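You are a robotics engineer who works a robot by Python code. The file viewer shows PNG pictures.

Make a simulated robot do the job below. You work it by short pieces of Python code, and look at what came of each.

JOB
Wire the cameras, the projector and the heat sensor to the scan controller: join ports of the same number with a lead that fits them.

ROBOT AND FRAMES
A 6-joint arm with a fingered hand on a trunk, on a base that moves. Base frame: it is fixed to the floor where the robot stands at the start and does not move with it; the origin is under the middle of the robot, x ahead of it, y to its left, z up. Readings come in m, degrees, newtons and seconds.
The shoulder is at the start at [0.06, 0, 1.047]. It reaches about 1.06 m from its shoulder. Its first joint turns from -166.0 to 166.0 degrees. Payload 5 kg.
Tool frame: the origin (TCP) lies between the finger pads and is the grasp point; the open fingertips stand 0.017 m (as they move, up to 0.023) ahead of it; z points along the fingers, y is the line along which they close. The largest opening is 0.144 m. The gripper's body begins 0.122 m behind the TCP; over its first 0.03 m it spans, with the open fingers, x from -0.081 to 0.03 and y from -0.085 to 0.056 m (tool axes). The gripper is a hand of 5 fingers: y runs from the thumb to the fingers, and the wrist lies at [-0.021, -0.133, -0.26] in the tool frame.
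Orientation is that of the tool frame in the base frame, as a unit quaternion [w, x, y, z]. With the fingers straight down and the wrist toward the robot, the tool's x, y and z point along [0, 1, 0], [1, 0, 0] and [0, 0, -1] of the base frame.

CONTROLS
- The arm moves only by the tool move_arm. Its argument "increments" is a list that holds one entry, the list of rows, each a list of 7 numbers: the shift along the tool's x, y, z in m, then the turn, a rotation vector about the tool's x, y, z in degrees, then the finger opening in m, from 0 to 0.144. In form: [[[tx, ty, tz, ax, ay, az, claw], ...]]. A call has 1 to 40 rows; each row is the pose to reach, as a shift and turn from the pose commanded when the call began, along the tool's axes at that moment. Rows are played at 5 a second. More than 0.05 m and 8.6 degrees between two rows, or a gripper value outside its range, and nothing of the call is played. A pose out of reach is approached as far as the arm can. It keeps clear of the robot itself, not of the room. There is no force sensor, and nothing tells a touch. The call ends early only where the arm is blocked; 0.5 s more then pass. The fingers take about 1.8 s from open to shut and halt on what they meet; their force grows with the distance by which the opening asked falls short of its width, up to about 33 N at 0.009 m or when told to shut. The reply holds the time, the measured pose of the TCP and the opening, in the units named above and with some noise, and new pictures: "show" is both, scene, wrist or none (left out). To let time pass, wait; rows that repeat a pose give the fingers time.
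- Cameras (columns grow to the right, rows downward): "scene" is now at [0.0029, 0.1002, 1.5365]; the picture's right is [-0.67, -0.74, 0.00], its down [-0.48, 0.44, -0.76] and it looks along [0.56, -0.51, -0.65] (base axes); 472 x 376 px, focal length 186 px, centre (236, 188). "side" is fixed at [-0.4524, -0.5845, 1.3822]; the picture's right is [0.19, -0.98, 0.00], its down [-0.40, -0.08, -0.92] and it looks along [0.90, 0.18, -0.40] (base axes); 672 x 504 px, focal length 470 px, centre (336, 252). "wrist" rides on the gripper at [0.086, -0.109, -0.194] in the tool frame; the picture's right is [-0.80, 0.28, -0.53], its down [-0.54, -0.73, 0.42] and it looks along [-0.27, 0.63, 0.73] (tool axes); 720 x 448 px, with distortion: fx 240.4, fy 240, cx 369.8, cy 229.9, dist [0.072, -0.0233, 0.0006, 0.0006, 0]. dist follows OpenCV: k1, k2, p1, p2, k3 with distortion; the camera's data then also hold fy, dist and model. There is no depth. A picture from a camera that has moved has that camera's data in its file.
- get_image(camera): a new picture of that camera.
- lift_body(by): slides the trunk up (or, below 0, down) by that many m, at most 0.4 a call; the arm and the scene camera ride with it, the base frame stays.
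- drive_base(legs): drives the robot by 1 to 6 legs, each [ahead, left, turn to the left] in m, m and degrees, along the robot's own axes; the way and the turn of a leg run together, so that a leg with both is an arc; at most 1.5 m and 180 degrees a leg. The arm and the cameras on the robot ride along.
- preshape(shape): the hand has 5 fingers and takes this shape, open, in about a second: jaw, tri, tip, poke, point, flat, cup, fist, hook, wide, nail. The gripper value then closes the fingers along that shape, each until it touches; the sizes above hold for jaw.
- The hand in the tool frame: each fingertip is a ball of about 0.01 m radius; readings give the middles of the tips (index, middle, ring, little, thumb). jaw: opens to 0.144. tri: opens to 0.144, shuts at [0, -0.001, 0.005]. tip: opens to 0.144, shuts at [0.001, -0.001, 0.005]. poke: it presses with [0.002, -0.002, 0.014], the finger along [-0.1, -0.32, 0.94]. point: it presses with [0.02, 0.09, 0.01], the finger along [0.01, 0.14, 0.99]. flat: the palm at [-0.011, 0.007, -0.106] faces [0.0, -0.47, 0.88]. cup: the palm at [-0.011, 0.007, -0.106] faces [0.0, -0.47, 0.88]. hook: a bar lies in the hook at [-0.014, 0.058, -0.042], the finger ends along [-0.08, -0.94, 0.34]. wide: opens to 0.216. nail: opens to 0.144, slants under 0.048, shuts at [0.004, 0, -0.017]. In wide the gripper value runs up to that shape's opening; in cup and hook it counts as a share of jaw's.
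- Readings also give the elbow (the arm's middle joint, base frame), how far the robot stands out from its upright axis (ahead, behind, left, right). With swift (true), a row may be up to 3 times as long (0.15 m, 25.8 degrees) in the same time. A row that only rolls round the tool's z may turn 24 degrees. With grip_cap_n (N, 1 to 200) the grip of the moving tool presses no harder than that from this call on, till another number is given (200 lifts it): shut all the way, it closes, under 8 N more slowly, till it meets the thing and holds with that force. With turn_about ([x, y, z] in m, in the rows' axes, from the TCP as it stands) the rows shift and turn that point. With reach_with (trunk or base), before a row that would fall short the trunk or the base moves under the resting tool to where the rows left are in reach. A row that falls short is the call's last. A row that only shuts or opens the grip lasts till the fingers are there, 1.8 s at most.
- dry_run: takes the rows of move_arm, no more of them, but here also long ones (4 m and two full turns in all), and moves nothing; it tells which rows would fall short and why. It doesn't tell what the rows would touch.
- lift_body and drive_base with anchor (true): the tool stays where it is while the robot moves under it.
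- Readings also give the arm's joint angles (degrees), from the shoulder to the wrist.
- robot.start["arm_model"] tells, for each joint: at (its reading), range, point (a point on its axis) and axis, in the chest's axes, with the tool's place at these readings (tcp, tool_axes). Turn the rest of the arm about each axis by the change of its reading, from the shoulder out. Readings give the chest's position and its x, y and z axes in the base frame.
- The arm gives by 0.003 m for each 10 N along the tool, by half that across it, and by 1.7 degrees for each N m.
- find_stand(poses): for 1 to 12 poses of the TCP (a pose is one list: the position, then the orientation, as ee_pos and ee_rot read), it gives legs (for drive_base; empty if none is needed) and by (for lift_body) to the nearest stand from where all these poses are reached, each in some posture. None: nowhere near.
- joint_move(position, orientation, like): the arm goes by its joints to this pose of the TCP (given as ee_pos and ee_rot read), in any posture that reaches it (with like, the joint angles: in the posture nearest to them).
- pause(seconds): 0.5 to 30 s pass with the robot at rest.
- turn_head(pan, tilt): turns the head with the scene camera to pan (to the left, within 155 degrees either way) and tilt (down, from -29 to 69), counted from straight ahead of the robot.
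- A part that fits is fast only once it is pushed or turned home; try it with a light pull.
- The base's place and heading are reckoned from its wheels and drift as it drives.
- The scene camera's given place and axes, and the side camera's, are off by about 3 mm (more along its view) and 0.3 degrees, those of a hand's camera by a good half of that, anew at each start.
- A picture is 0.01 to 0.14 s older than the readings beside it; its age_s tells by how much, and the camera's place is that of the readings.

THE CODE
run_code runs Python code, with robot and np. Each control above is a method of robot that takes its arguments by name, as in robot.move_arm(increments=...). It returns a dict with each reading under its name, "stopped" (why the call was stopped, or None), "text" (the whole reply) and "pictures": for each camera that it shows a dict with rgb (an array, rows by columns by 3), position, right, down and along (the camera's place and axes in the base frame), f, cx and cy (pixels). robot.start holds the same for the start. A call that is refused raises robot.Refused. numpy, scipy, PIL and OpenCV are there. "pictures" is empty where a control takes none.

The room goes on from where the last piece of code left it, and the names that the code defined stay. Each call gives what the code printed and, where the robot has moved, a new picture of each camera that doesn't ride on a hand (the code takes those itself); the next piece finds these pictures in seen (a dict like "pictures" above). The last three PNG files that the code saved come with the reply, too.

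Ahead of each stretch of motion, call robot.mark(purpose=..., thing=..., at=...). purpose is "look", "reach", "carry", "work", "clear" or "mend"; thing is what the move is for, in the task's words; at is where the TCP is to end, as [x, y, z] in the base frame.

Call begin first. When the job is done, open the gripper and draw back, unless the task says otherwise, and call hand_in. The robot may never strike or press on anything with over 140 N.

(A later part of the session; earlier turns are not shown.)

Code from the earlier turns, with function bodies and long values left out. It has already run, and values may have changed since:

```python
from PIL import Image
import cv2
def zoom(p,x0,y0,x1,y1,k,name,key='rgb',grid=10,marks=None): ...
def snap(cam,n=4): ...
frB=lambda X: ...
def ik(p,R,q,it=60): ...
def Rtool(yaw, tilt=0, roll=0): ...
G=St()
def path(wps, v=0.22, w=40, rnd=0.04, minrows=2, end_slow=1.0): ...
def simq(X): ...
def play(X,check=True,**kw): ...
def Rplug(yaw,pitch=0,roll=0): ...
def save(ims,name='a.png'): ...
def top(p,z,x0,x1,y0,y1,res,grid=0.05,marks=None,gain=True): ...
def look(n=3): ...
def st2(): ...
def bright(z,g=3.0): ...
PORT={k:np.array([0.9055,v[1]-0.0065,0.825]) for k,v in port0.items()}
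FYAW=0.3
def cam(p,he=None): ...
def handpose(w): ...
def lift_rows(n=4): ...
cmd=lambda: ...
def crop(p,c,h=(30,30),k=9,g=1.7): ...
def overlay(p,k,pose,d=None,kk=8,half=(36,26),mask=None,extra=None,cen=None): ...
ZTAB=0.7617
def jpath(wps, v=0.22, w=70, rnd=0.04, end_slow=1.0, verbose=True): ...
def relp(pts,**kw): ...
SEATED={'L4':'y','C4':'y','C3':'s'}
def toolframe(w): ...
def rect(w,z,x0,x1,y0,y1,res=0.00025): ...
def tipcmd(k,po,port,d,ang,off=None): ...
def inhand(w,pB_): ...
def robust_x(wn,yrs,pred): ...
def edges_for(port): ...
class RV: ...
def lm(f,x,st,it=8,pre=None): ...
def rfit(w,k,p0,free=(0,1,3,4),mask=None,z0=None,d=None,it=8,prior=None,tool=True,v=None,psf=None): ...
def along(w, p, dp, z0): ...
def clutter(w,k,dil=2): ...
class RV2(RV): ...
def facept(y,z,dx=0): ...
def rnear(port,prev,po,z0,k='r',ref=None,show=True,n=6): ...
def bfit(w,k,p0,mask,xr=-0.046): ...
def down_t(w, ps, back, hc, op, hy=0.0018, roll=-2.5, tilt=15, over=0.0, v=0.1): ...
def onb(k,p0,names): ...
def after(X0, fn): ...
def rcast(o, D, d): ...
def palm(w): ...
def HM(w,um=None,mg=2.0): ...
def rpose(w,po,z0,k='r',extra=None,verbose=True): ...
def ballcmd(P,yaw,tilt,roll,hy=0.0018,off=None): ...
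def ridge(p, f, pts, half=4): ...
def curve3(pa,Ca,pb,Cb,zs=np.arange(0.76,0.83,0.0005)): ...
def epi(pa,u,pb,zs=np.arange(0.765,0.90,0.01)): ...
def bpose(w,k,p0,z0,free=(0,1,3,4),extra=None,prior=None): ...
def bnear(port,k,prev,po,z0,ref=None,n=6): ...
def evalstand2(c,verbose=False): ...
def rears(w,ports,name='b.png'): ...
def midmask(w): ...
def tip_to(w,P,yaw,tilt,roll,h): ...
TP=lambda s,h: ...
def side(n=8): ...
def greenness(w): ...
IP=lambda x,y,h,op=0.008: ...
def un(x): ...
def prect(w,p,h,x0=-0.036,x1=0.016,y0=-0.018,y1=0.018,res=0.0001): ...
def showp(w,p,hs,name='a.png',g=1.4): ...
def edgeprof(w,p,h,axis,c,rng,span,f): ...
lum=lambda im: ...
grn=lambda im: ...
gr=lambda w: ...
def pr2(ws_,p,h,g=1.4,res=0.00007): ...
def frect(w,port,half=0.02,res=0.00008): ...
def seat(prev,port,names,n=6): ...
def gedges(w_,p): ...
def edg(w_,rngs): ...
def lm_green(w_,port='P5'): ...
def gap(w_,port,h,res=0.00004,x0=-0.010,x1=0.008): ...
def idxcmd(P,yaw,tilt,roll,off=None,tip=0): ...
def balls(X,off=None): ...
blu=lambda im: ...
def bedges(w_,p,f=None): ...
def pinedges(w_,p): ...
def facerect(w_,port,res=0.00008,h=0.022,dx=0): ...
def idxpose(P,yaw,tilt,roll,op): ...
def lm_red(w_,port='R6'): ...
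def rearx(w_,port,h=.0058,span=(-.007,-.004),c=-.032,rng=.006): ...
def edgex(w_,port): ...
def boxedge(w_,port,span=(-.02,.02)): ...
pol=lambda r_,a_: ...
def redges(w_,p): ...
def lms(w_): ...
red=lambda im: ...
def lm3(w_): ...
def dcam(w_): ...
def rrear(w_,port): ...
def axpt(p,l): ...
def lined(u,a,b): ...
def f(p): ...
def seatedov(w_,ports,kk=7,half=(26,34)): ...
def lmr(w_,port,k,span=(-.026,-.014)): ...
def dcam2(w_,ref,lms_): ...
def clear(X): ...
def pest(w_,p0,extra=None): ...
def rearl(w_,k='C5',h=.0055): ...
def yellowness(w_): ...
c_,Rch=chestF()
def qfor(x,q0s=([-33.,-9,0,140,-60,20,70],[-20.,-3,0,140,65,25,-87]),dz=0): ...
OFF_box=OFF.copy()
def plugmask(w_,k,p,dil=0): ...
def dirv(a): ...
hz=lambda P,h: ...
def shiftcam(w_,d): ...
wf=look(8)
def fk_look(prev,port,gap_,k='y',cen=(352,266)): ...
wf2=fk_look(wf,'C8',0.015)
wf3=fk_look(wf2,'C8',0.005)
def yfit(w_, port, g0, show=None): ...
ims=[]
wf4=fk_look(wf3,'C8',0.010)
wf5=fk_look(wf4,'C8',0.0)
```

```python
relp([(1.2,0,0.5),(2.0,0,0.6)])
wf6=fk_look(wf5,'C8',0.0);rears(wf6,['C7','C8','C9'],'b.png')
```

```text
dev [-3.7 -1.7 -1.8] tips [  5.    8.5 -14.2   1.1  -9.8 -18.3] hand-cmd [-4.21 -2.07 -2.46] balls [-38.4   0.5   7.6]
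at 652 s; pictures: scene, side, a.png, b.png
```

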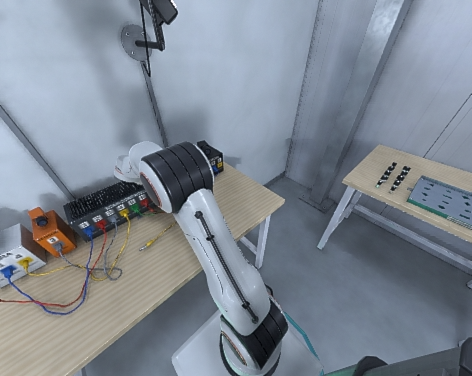

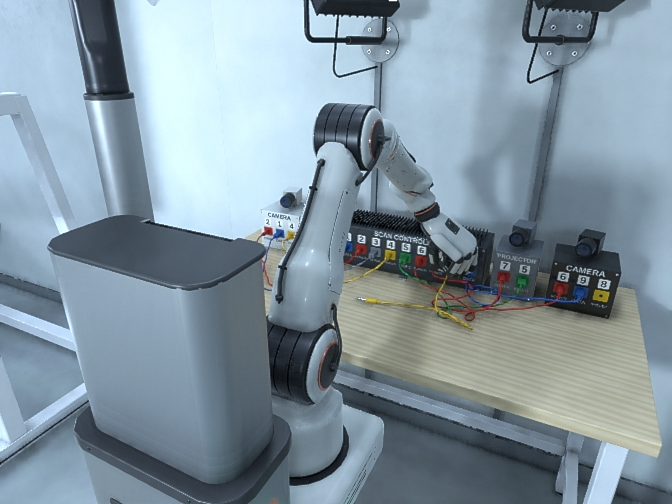

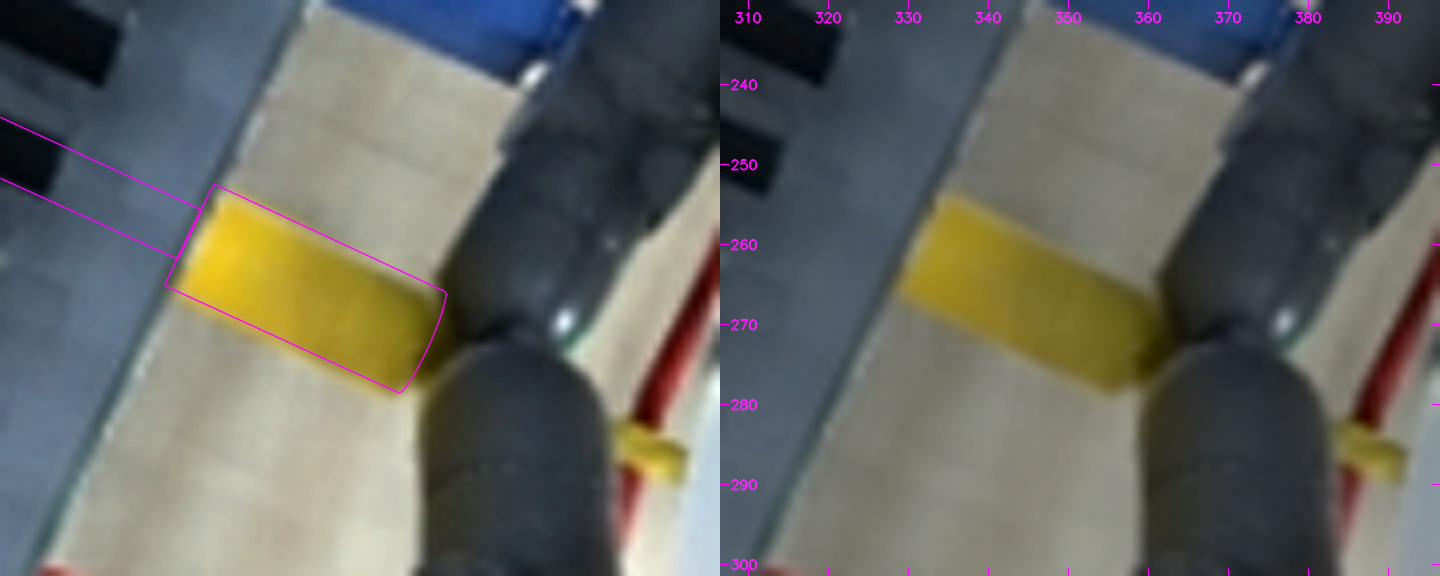

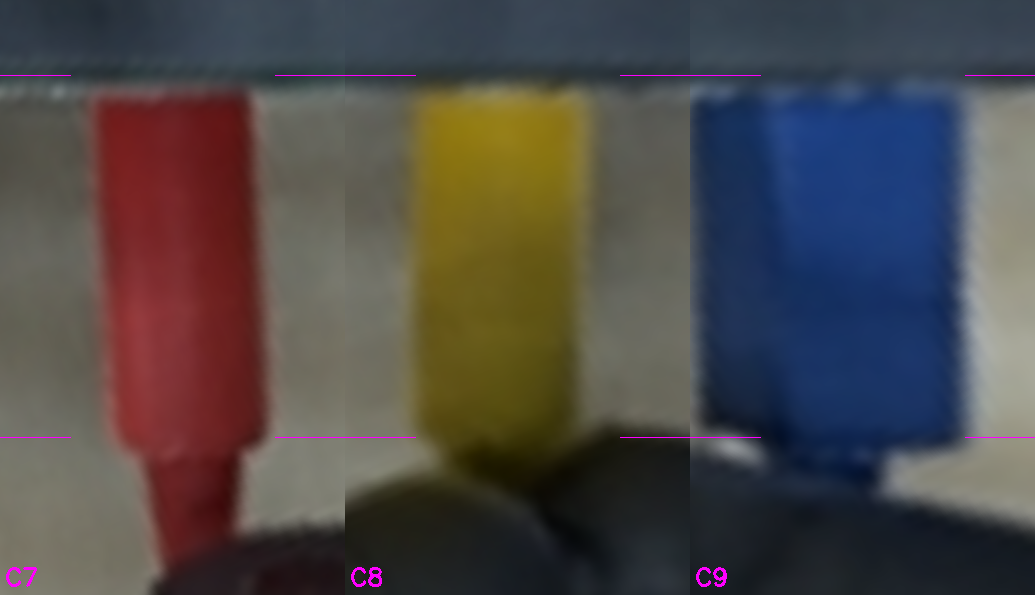

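```python
robot.mark(purpose='work',thing='yellow lead, light pull on the plug in port 8 of the scan controller',at=frB(G.cp+[-0.010,0,-0.002]).tolist())
relp([(-3,-0.3,-0.9),(-6,-0.6,-1.8)])
relp([(-1.5,0,0),(-3,0,0),(-4.2,0,0)],grip_cap_n=4)
wf7=fk_look(wf6,'C8',0.0);rears(wf7,['C7','C8','C9'],'b.png')
```

```text
dev [ 4.2 -0.9  1. ] tips [  4.7   9.1 -14.7   3.6 -10.2 -16.3] hand-cmd [ 3.69 -1.83 -0.36] balls [-40.7   0.1   7.9]
at 654 s; pictures: scene, side, a.png, b.png
```

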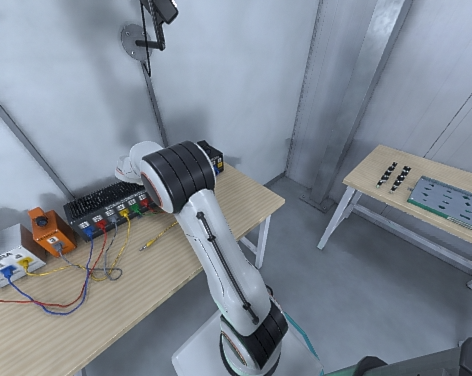

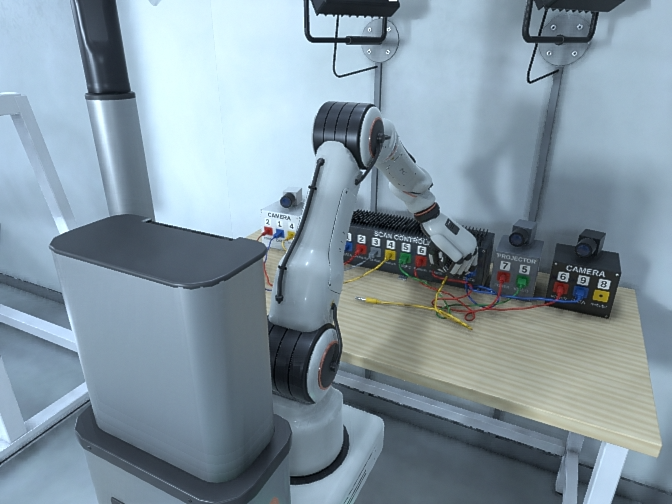

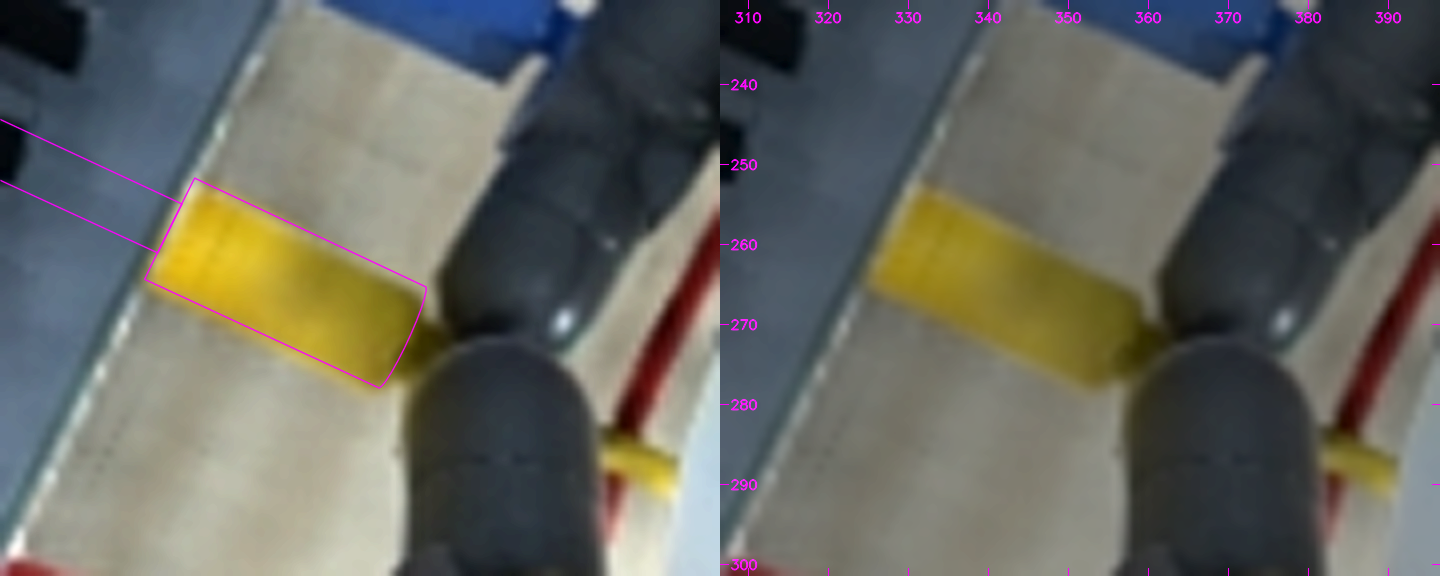

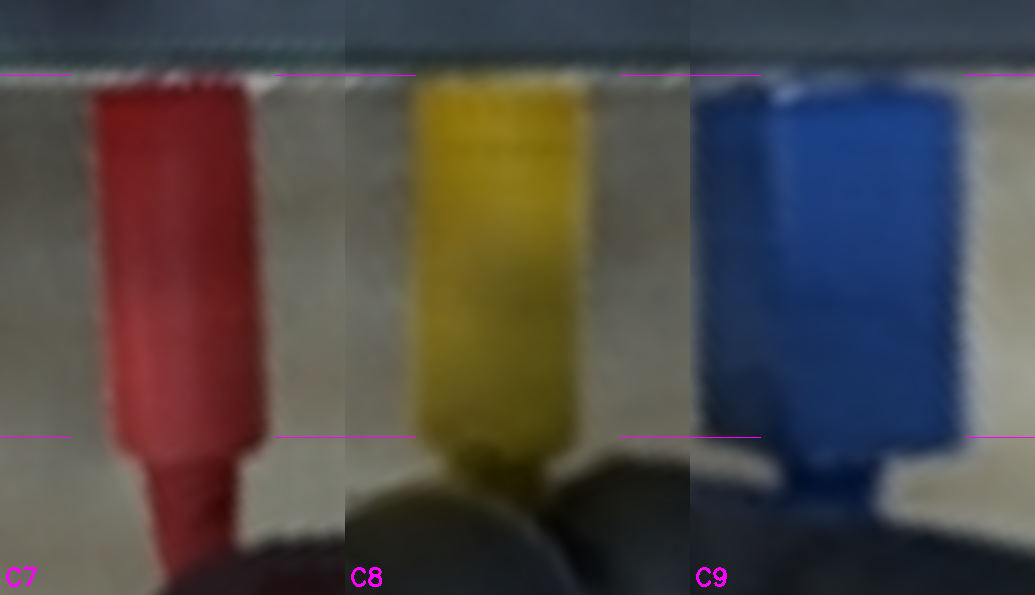

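```python
print(SEATED)
try:
    SEATED.append('C8')
except Exception as e:
    try: SEATED['C8']='y'
    except Exception: SEATED.add('C8')
sc_=snap('scene',10);s_=side(12)
Image.fromarray(top(sc_,ZTAB+0.004,0.50,0.93,-0.62,-0.10,0.0005)).save('a.png')
Image.fromarray(top(s_,ZTAB+0.004,0.50,0.93,-0.66,-0.14,0.0005)).save('b.png')
Image.fromarray(bright(zoom(s_,345,250,505,345,7,None),1.2)).save('c.png')
```

```text
{'L4': 'y', 'C4': 'y', 'C3': 's', 'S3': 's', 'L1': 'b', 'C2': 'r', 'L2': 'r', 'C1': 'b', 'C5': 'g', 'P5': 'g', 'C6': 'r', 'R6': 'r', 'C9': 'b', 'R9': 'b', 'P7': 'r', 'C7': 'r'}
at 654 s; pictures: a.png, b.png, c.png
```

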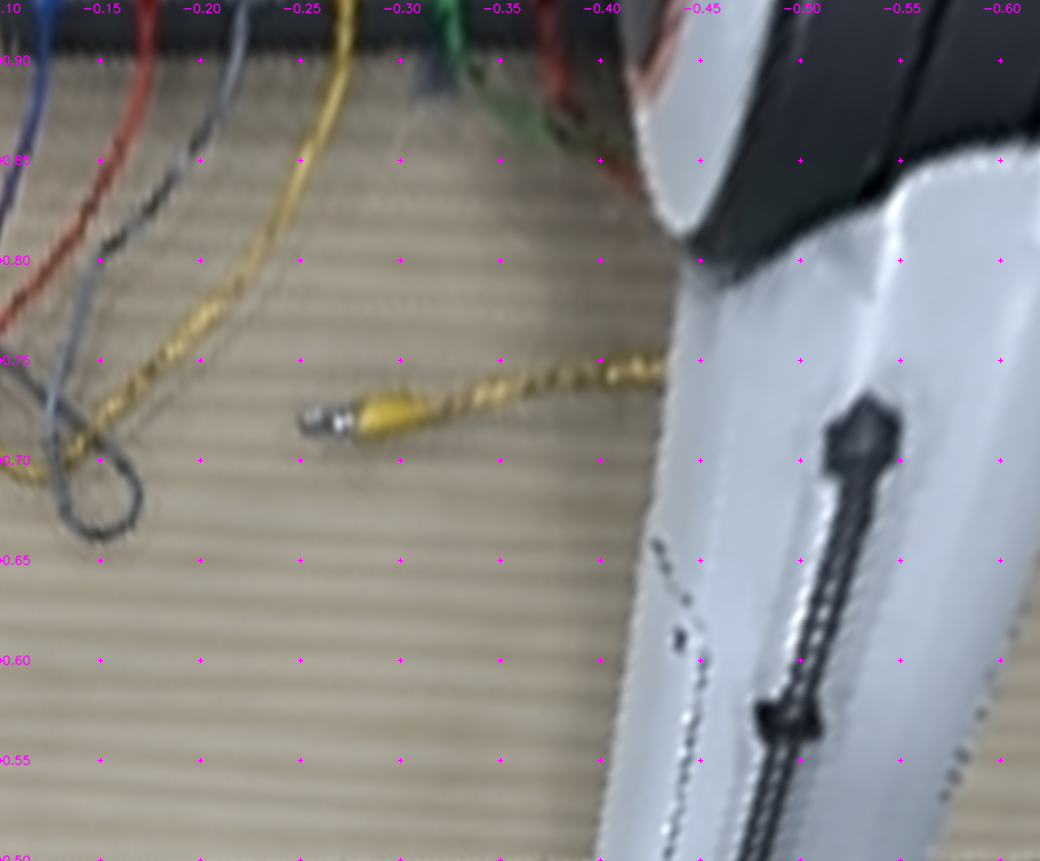

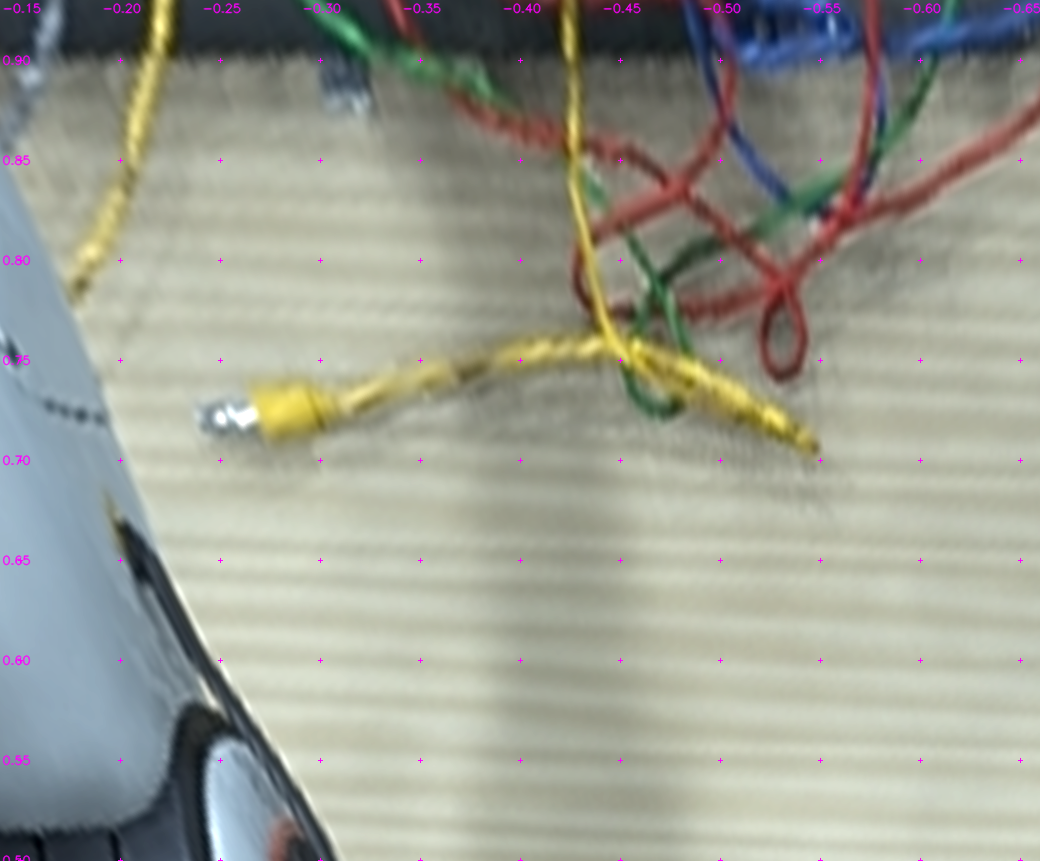

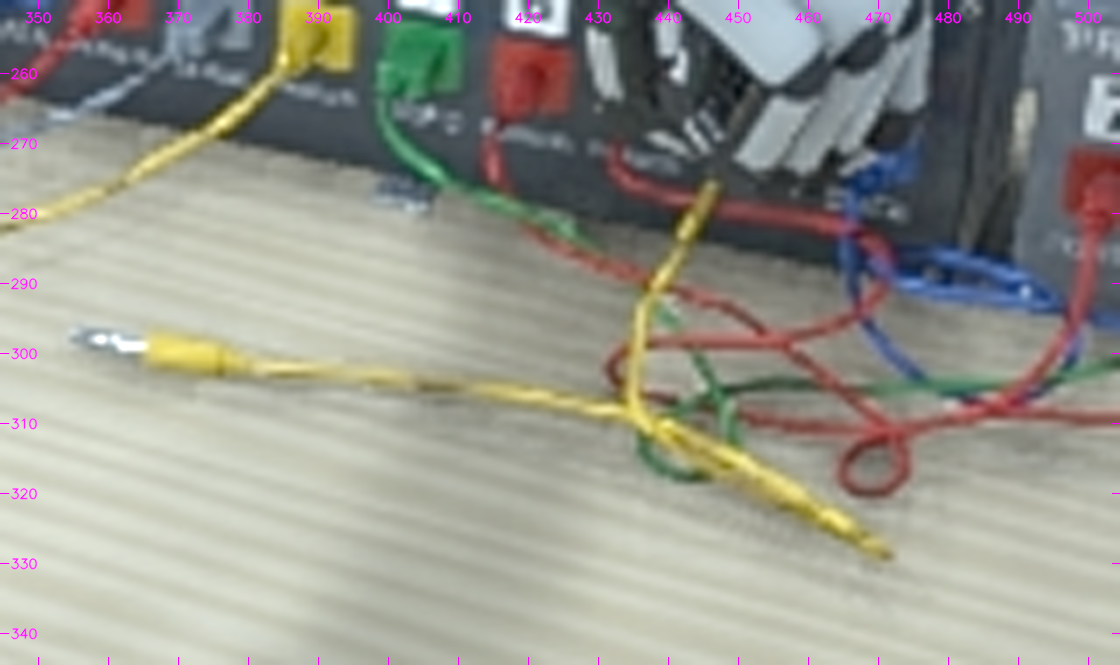

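```python
OFF=OFF_box.copy()
for tl in (0,3,6,9,13):
    p_=np.array([0.0265,0.003,0.0130-0.0225*np.tan(np.radians(tl)),1.5,-tl,-17.0])
    x=tipcmd('y',p_,'R8',(31,0,0),(0,0,0));q,e,sv=ik(Rch.T@(x[:3]-c_),Rch.T@Rtool(*x[3:6]),G.q.copy(),200);print(tl,clear(x),q.round(),round(e,4))
for yaw in (88,93):
    print(yaw,[(t,)+qfor(ballcmd([0.723,-0.291,ZTAB+0.0115],yaw,t,0)) for t in (3,6)])
```

```text
0 [[ 3 -3 -3 18 75 25 34]] [ 31.  73.   0.  12. -50. 104.  27.] 0.0004
3 [[ 4  1  3 25 79 29 35]] [ 32.  62.   0.  31. -43.  90.  37.] 0.0
6 [[ 5  4  8 31 83 33 36]] [ 32.  58.   0.  39. -39.  82.  42.] 0.0
9 [[ 6  7 14 38 88 36 37]] [ 33.  54.   0.  46. -36.  75.  46.] 0.0
13 [[ 8 12 21 48 95 39 39]] [ 33.  50.   0.  53. -32.  68.  50.] 0.0
88 [(3, array([ -6.,   4., 134., -29.,   6.,  34.]), np.float64(0.0)), (6, array([ -4.,   4., 135.,  20.,   4., -14.]), np.float64(0.0))]
93 [(3, array([ -4.,   5., 134.,  22.,   5., -23.]), np.float64(0.0)), (6, array([ -2.,   5., 134.,  52.,   8., -53.]), np.float64(0.0))]
at 654 s; pictures: none, as the robot has not moved
```

```python
c0=cmd();OFF=np.array([0.002,-0.001,0.001])
X0=np.array([np.r_[c0[:3]+[0.001,0,0.001],c0[3:],0.010],np.r_[c0[:3]+[0,0,0.005],c0[3:],0.013],np.r_[c0[:3]+[-0.003,0,0.014],c0[3:],0.016]])
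hov=np.r_[ballcmd([0.724,-0.297,ZTAB+0.042],95,9,0),0.026];print(hov)
X=after(X0,lambda:jpath([np.r_[c0[:3]+[-0.035,0.004,0.052],c0[3:],0.018],np.r_[0.745,-0.325,0.845,85,10,2,0.025],hov],v=0.22,w=80,rnd=[0.03,0.04]))
print(len(X));print(np.c_[X[:,:3].round(3),X[:,3:6].round(0),clear(X).min(1)][::2])
print(simq(X))
```

```text
[ 0.7239 -0.2973  0.7851 95.      9.      0.      0.026 ]
rows 21 max turn 7.6 tilt 9.0 14.0 roll 0.0 17.0 {'err': np.float64(0.0), 'smin': np.float64(0.031), 'dq': array([1., 4., 0., 3., 7., 4., 9.]), 'q': array([  1.,   3.,   0., 132.,  48.,  16., -55.]), 'lo': array([ -2.,   0.,   0.,  94., -55.,  16., -55.]), 'hi': array([  4.,  25.,   0., 132.,  48.,  67.,  99.])}
24
[[  0.866  -0.445   0.812   0.     13.      8.     27.   ]
 [  0.862  -0.445   0.825   0.     13.      8.     31.   ]
 [  0.845  -0.443   0.845   0.     13.      8.     48.   ]
 [  0.818  -0.425   0.86   12.     10.     12.     58.   ]
 [  0.804  -0.406   0.857  26.     10.     16.     53.   ]
 [  0.79   -0.387   0.854  41.     12.     17.     50.   ]
 [  0.777  -0.369   0.852  56.     14.     15.     53.   ]
 [  0.763  -0.35    0.848  69.     14.     10.     61.   ]
 [  0.751  -0.333   0.841  80.     13.      5.     74.   ]
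 [  0.739  -0.318   0.826  88.     11.      2.     87.   ]
 [  0.73   -0.306   0.803  92.     10.      1.     98.   ]
 [  0.725  -0.298   0.787  95.      9.      0.    104.   ]]
{'err': np.float64(0.0001), 'smin': np.float64(0.031), 'dq': array([1., 4., 0., 3., 7., 4., 9.]), 'q': array([  1.,   3.,   0., 132.,  48.,  16., -55.]), 'lo': array([ -2.,   0.,   0.,  94., -55.,  16., -55.]), 'hi': array([  4.,  26.,   0., 132.,  48.,  67., 100.])}
at 654 s; pictures: none, as the robot has not moved
```

```python
assert np.allclose(cmd(),c0),(cmd(),c0)
robot.mark(purpose='clear',thing='yellow lead in port 8 of the scan controller',at=frB(X0[-1,:3]).tolist())
play(X[:3],grip_cap_n=5)
robot.mark(purpose='reach',thing='yellow lead, plug for port 8 of the right camera',at=frB(X[-1,:3]).tolist())
play(X[3:])
w=look(8);w['corr']=np.zeros(6);wh=w;st2()
print('hand-cmd',((handpose(w)[0]-G.cp)*1000).round(2))
Image.fromarray(cv2.resize(bright(w['rgb'],1.2),None,fx=1.6,fy=1.6,interpolation=cv2.INTER_CUBIC)).save('a.png')
Image.fromarray(top(w,ZTAB+0.0064,0.66,0.79,-0.35,-0.21,0.0002,grid=0.01)).save('b.png')
```

```text
t 659.4 tcp [ 0.7261 -0.2993  0.7879] [95.41  9.03  0.23] dev mm [ 2.2 -2.   2.9] [0.41 0.03 0.23] open 0.0265 tips [  3.1  22.6 -16.3   3.  -24.  -18.5]
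hand-cmd [ 3.14 -1.35  1.93]
at 659 s; pictures: scene, side, a.png, b.png
```

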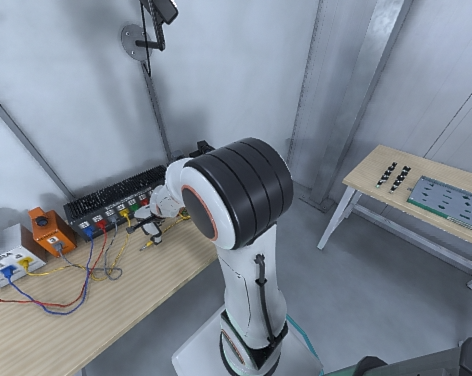

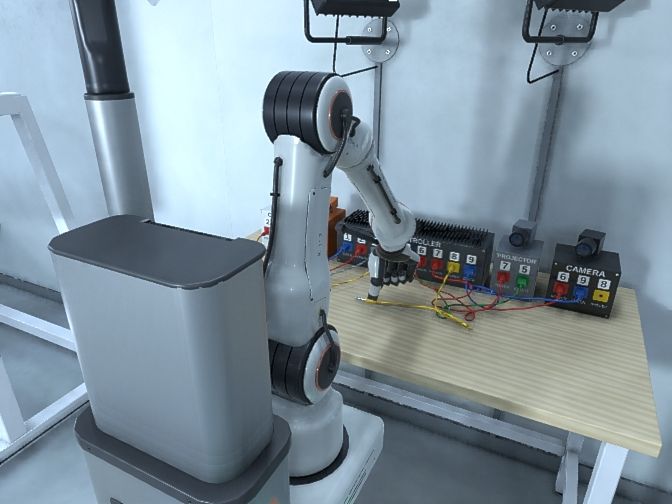

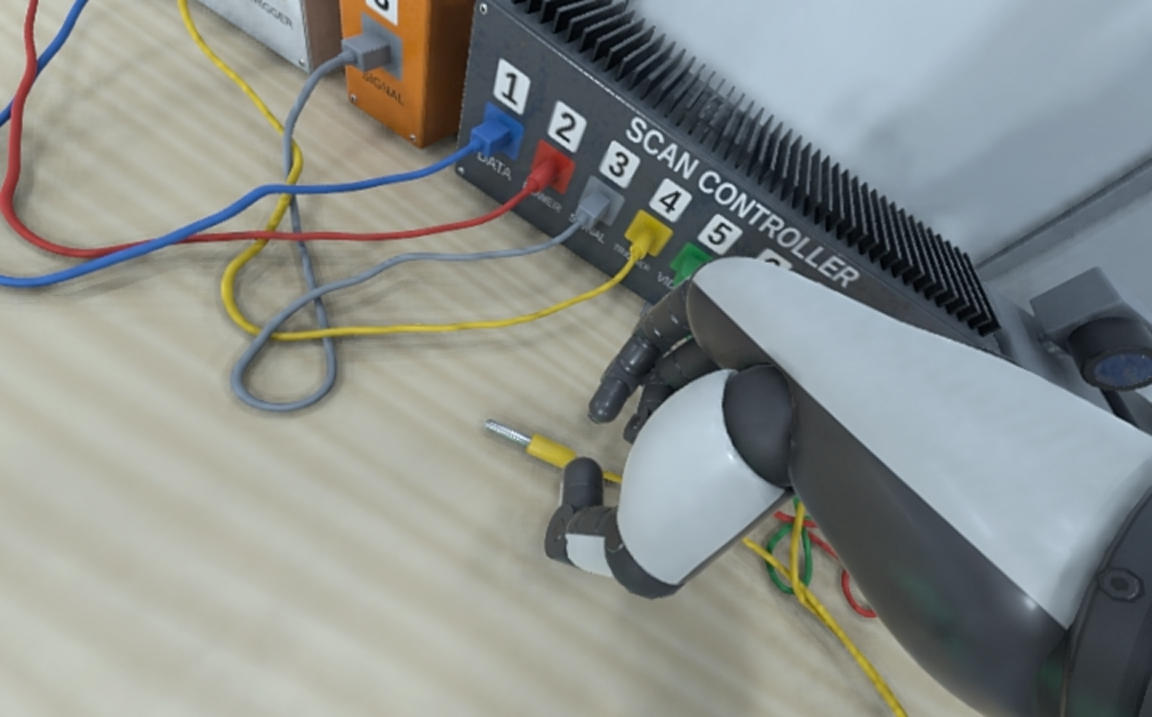

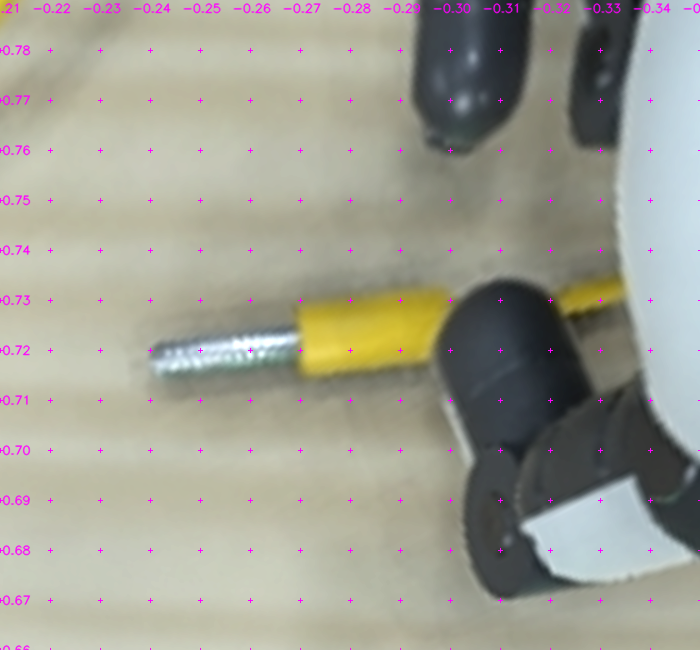

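```python
p=np.array([0.7217,-0.2697,ZTAB+0.0064,97.5,0,0]);pF,r1=bfit(wh,'y',p,HM(wh));print(pF,r1)
OFF=handpose(wh)[0]-G.cp
g=pF[:3]-0.0205*dirv(pF[3]);cg=ballcmd(np.r_[g[:2],ZTAB+0.0118],pF[3]-2.4,9,-0.2)
X=path([np.r_[cg[:2]+0.25*(G.cp[:2]-cg[:2]),cg[2]+0.014,cg[3:],0.024],np.r_[cg,0.022]],v=0.07,rnd=0.008,end_slow=1.6)
print(len(X),simq(X))
robot.mark(purpose='reach',thing='yellow lead, plug for port 8 of the right camera',at=frB(X[-1,:3]).tolist())
play(X)
w=look(10);w['corr']=np.zeros(6);w5=w;st2()
print('hand-cmd',((handpose(w)[0]-G.cp)*1000).round(2))
pF2,r1=bfit(w5,'y',pF,HM(w5));print(pF2,r1);ih=inhand(w5,pF2);print((ih[:3]*1000).round(2),ih[3:].round(1),'Z0',ih[2]-(ih[0]-0.004)*np.tan(np.radians(ih[4])))
save([crop(w,(355,268),(48,36),7,1.3),overlay(w5,'y',pF2,kk=7,half=(48,36),cen=(355,268))])
```

```text
[ 0.7217 -0.2695  0.7681 97.5548  0.      0.    ] (7.31, 1.44)
6 {'err': np.float64(0.0), 'smin': np.float64(0.023), 'dq': array([1., 1., 0., 1., 6., 2., 6.]), 'q': array([ -0.,   7.,   0., 133.,  70.,  13., -75.]), 'lo': array([ -0.,   3.,   0., 132.,  46.,  13., -75.]), 'hi': array([  2.,   7.,   0., 133.,  70.,  17., -54.])}
t 660.8 tcp [ 0.7252 -0.2906  0.7555] [95.37  8.99 -0.11] dev mm [ 2.  -0.8  1.6] [ 0.21 -0.01  0.09] open 0.0217 tips [  3.8  21.1 -15.4   2.8 -21.9 -18.1]
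hand-cmd [ 2.92 -0.07  0.64]
[ 0.7208 -0.2688  0.7681 97.8037  0.      0.    ] (7.49, 1.51)
[23.33  3.31 10.  ] [ 2.5 -9.   0.5] Z0 0.01307441124448083
at 661 s; pictures: scene, side, a.png
```

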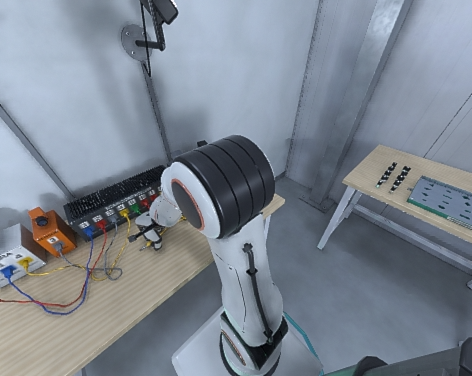

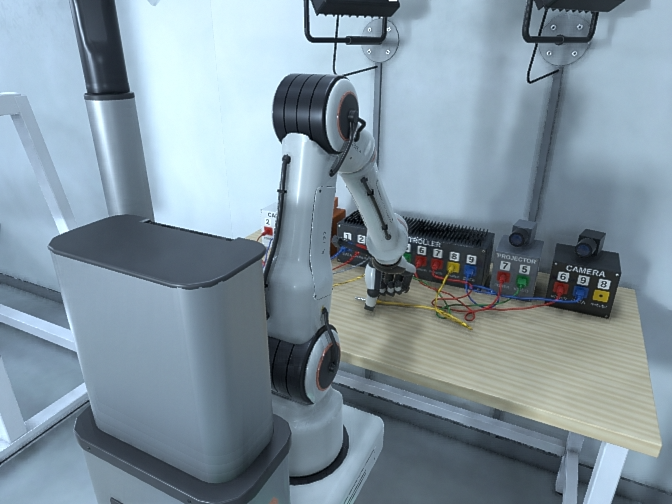

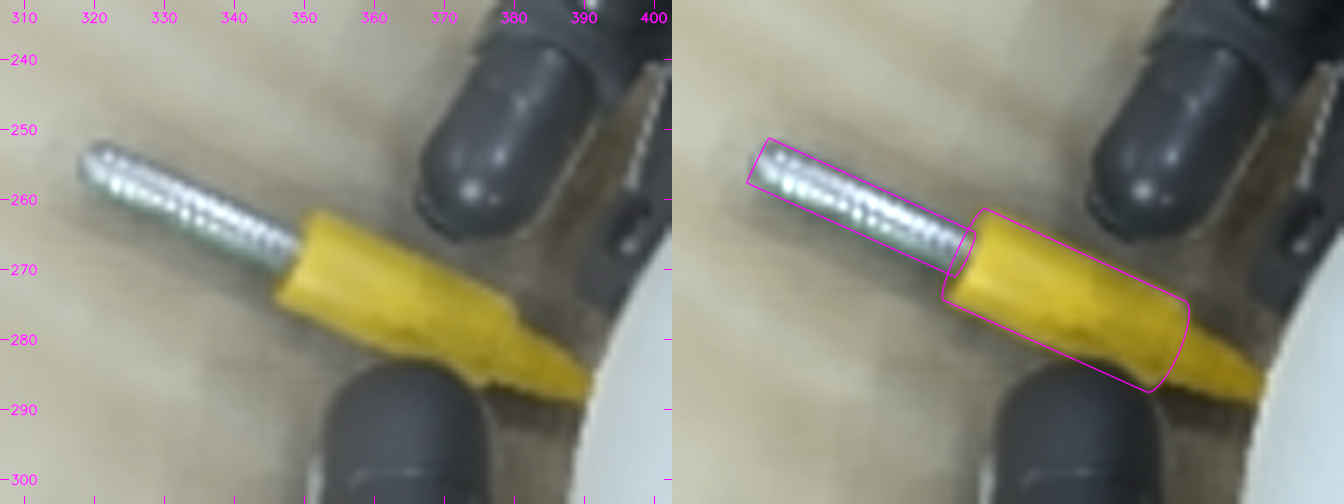

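```python
c0=cmd();a=pF2[3];c1=np.r_[c0[:3]-0.0022*dirv(a),c0[3:]]
robot.mark(purpose='reach',thing='yellow lead, plug for port 8 of the right camera',at=frB(c1[:3]).tolist())
play([np.r_[c1,0.018]])
play([np.r_[c1,0.0]],grip_cap_n=5)
play([np.r_[c1,0.0]],grip_cap_n=16)
w=look(10);w['corr']=np.zeros(6);w6=w;st2()
print('hand-cmd',((handpose(w)[0]-G.cp)*1000).round(2))
pF3,r1=bfit(w6,'y',pF2,HM(w6));print(pF3,r1);ih=inhand(w6,pF3);Z0=ih[2]-(ih[0]-0.004)*np.tan(np.radians(ih[4]));print((ih[:3]*1000).round(2),ih[3:].round(1),'Z0',Z0)
po_b,pcb=rpose(w6,ih,Z0,'y');rpose(w5,inhand(w5,pF2),0.01307,'y')
save([crop(w,(355,268),(48,36),7,1.3),overlay(w6,'y',pF3,kk=7,half=(48,36),cen=(355,268))])
```

```text
t 663.5 tcp [ 0.7254 -0.2936  0.7537] [95.46  9.12 -0.11] dev mm [ 1.9 -1.6 -0.3] [0.31 0.12 0.09] open 0.0056 tips [  4.9  12.4 -16.3   2.7 -14.7 -17.7]
hand-cmd [ 2.86 -0.91 -1.19]
[ 0.7189 -0.2689  0.7681 98.8129  0.      0.    ] (7.51, 1.68)
[26.71  5.12 11.26] [ 3.4 -9.1  0.7] Z0 0.014918702433885428
in hand [26.69  5.09 11.26] [ 3.4 -9.1] colour pitch -10.9 +- 0.4 (7.62, 1.69)
in hand [23.33  3.3  10.  ] [ 2.5 -9. ] colour pitch -10.1 +- 0.4 (7.54, 1.51)
at 663 s; pictures: scene, side, a.png
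```

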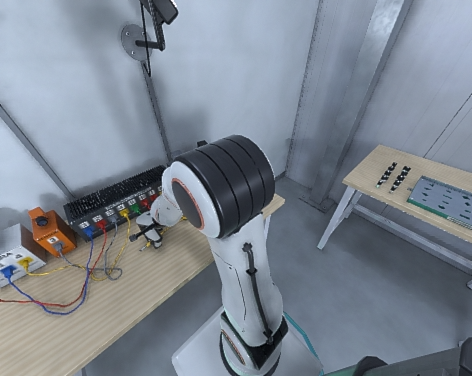

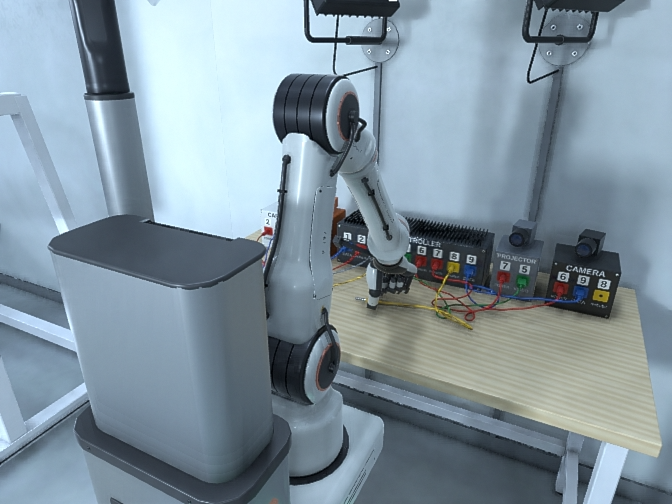

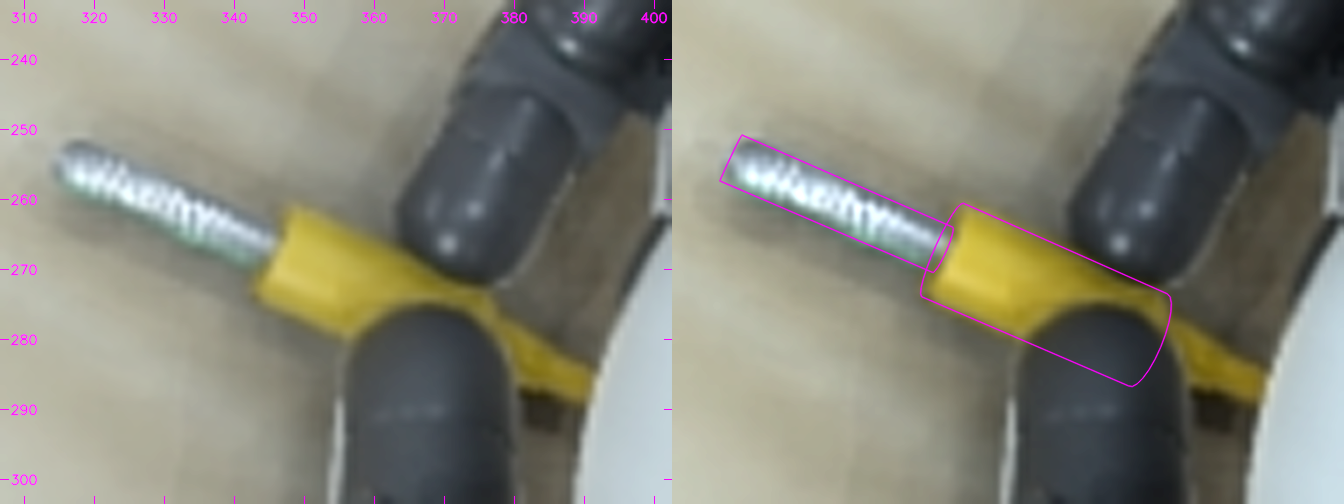

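```python
Z0=0.0131;p_=ih.copy();p_[1]-=0.0011;p_[2]-=0.0018;p_[4]=-9.05
po_b,pcb=rpose(w6,p_,Z0,'y')
OFF=OFF_box.copy();po=po_b.copy();po[5]=-17.0
t=tipcmd('y',po,'R8',(-65,0,6),(0,0,0));print(t)
c0=cmd();mid=np.r_[0.755,-0.735,0.845,0,9,16,0]
X=after(np.array(lift_rows(2)),lambda:jpath([np.r_[c0[:3]+[-0.003,-0.015,0.095],c0[3:]+[-5,0,0],0],np.r_[0.705,-0.56,0.865,30,9,10,0],mid],v=0.17,w=70,rnd=[0.04,0.08],end_slow=1.4))
print(len(X));print(np.c_[X[:,:3].round(3),X[:,3:6].round(0),clear(X).min(1)][::2])
print(simq(X))
for d in (0,15,29): print(d,clear(tipcmd('y',po,'R8',(d,0,0),(0,0,0))))
```

```text
in hand [26.26  4.17  9.55] [ 3.5 -9. ] colour pitch -11.8 +- 0.3 (7.48, 1.63)
[ 0.7894 -0.8093  0.8123 -3.4105  7.8758 17.4176]
rows 20 max turn 8.3 tilt 9.0 12.0 roll -0.0 16.0 {'err': np.float64(0.0001), 'smin': np.float64(0.026), 'dq': array([ 3.,  4.,  0.,  5., 10.,  3., 11.]), 'q': array([ 33.,  23.,   0.,  91., -33.,  57.,  55.]), 'lo': array([  0.,  -5.,   0.,  91., -33.,  14., -63.]), 'hi': array([ 33.,  23.,   0., 133.,  58.,  57.,  55.])}
22
[[  0.724  -0.292   0.762  95.      9.     -0.    106.   ]
 [  0.723  -0.293   0.774  95.      9.     -0.    106.   ]
 [  0.722  -0.299   0.804  93.     10.     -0.    107.   ]
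 [  0.72   -0.315   0.84   89.     10.      1.    108.   ]
 [  0.717  -0.373   0.853  75.     11.      4.    110.   ]
 [  0.712  -0.44    0.857  59.     12.      8.    119.   ]
 [  0.709  -0.508   0.861  43.     10.     10.    135.   ]
 [  0.714  -0.575   0.861  28.      9.     12.    146.   ]
 [  0.728  -0.641   0.856  15.      9.     14.    144.   ]
 [  0.745  -0.7     0.849   6.      9.     15.    130.   ]
 [  0.754  -0.731   0.845   1.      9.     16.    126.   ]]
{'err': np.float64(0.0001), 'smin': np.float64(0.024), 'dq': array([ 3.,  4.,  0.,  5., 10.,  3., 11.]), 'q': array([ 33.,  23.,   0.,  91., -33.,  57.,  55.]), 'lo': array([  0.,  -5.,   0.,  91., -33.,  13., -73.]), 'hi': array([ 33.,  23.,   0., 133.,  67.,  57.,  55.])}
0 [[ 35  36  42  64 106  36  58]]
15 [[20 21 28 50 96 36 47]]
29 [[ 6  7 15 38 87 36 39]]
at 663 s; pictures: none, as the robot has not moved
```

```python
robot.mark(purpose='carry',thing='yellow lead, plug for port 8 of the right camera',at=frB(X[-1,:3]).tolist())
play(X)
wm=look(8);wm['corr']=np.zeros(6);st2()
Image.fromarray(cv2.resize(bright(wm['rgb'],1.2),None,fx=1.6,fy=1.6,interpolation=cv2.INTER_CUBIC)).save('a.png')
s_=side(10);Image.fromarray(bright(zoom(s_,420,240,630,350,6,None),1.2)).save('c.png')
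pm,pcm=rpose(wm,po,Z0,'y')
save([crop(wm,(355,268),(48,36),7,1.3),overlay(toolframe(wm),'y',po,kk=7,half=(48,36),cen=(355,268))],'b.png')
```

```text
t 668.4 tcp [ 0.7588 -0.7353  0.844 ] [ 0.29  8.97 16.04] dev mm [ 3.8 -0.3 -1. ] [ 0.29 -0.03  0.04] open 0.0054 tips [  4.9  12.4 -16.3   2.7 -14.7 -17.7]
in hand [26.54  3.71  9.51] [ 1.9 -9. ] colour pitch -6.9 +- 0.4 (5.32, 1.69)
at 670 s; pictures: scene, side, a.png, c.png, b.png
```

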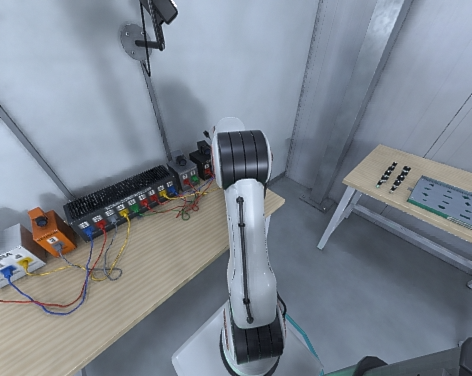

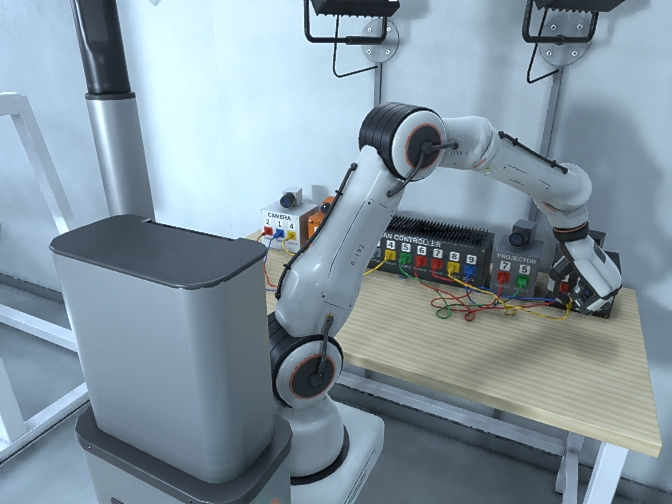

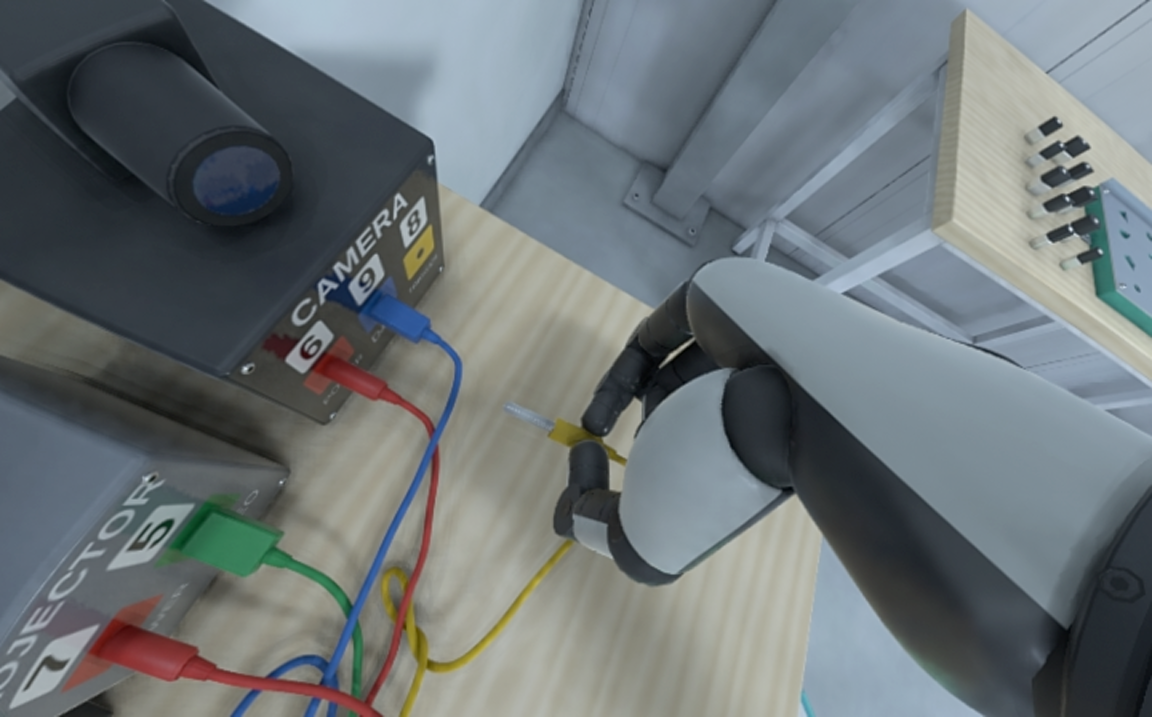

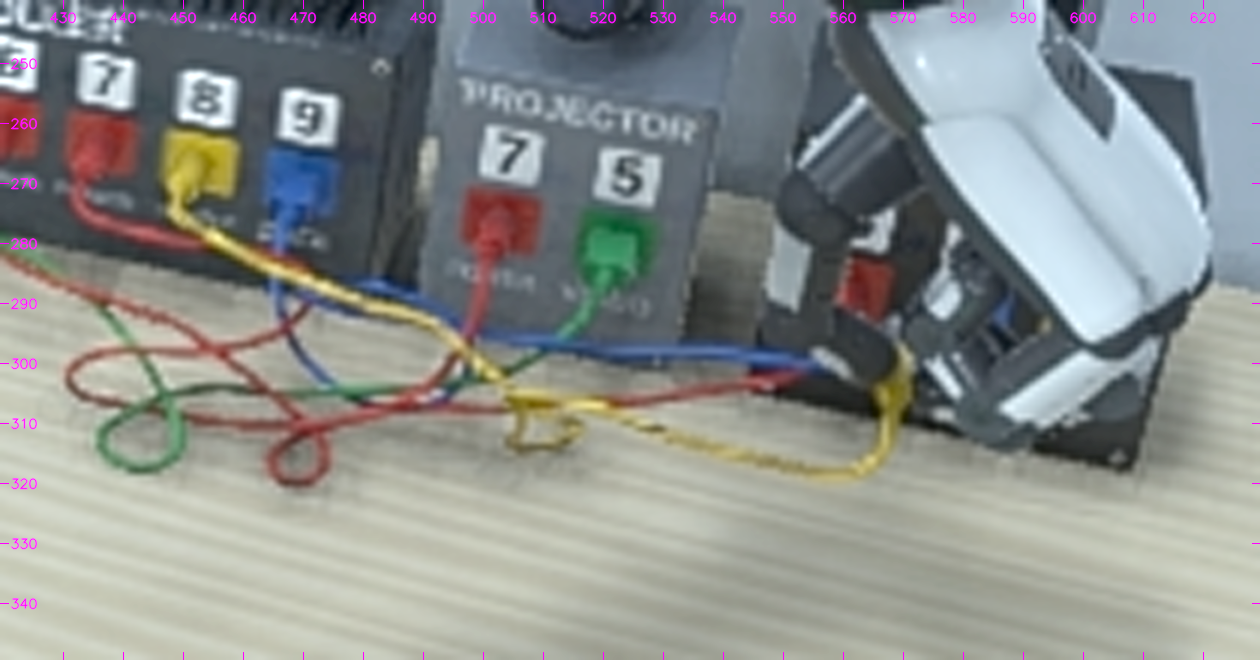

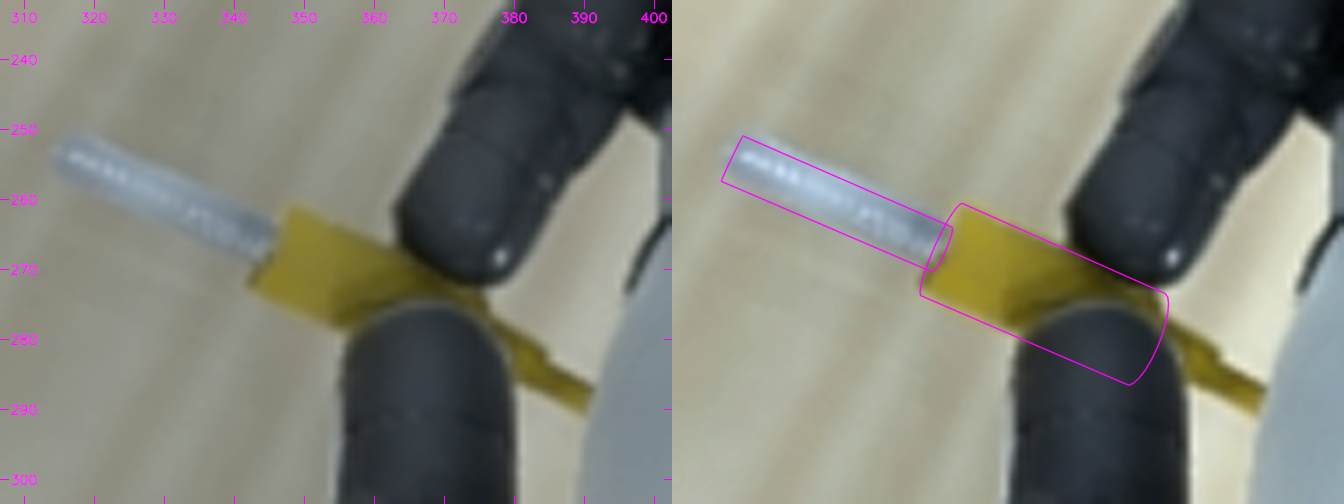

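```python
from scipy.ndimage import map_coordinates
def edge_at(w_,p0,p1,side_pts,n=120):
    # sub-pixel place of the dark-to-light edge along p0->p1, averaged over parallel lines
    Y=w_['rgb'].astype(float)@[.299,.587,.114];t=np.linspace(0,1,n);pr=0
    for s in side_pts: P=np.array(p0)+np.array(s)+t[:,None]*(np.array(p1)-np.array(p0));pr=pr+map_coordinates(Y,[P[:,1],P[:,0]],order=3)
    g=np.gradient(pr);j=np.argmax(g);ww=np.maximum(g-0.5*g[j],0)*(abs(np.arange(n)-j)<25);return (ww@t/ww.sum())*np.linalg.norm(np.array(p1)-np.array(p0))
for nm,w_ in (('1 bench',G.pics[345]),('1 air',G.pics[346]),('1 near',G.pics[347]),('2 bench',w6),('2 air',wm)):
    th_r=edge_at(w_,(375,296),(385,296),[(0,s) for s in range(-3,4)]);th_l=edge_at(w_,(361,286),(351,284.5),[(0,s) for s in range(-1,2)])
    ix_f=edge_at(w_,(372,254),(363,249.5),[(0.5*s,-0.87*s) for s in range(-3,3)]);ix_b=edge_at(w_,(378,260),(387,264.5),[(0.5*s,-0.87*s) for s in range(-2,4)])
    print(nm,'thumb back %.2f front %.2f | index back %.2f front %.2f'%(th_r,th_l,ix_b,ix_f),'fwd px: thumb %.2f index %.2f'%((th_l-th_r)/2,(ix_f-ix_b)/2))
Image.fromarray(crop(wm,(260,395),(55,52),8,1.3)).save('a.png')
save([crop(w_,(362,275),(24,30),7,1.6) for w_ in (G.pics[345],G.pics[346],w6,wm)],'b.png')
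rears(wm,['P7','P5','R6','R9'],'c.png')
```

```text
1 bench thumb back 5.00 front 4.82 | index back 6.39 front 4.23 fwd px: thumb -0.09 index -1.08
1 air thumb back 4.28 front 5.31 | index back 7.30 front 7.26 fwd px: thumb 0.52 index -0.02
1 near thumb back 5.22 front 6.18 | index back 7.20 front 4.39 fwd px: thumb 0.48 index -1.41
2 bench thumb back 4.48 front 5.33 | index back 6.52 front 4.12 fwd px: thumb 0.42 index -1.20
2 air thumb back 5.39 front 6.02 | index back 7.29 front 4.29 fwd px: thumb 0.31 index -1.50
at 670 s; pictures: a.png, b.png, c.png
```

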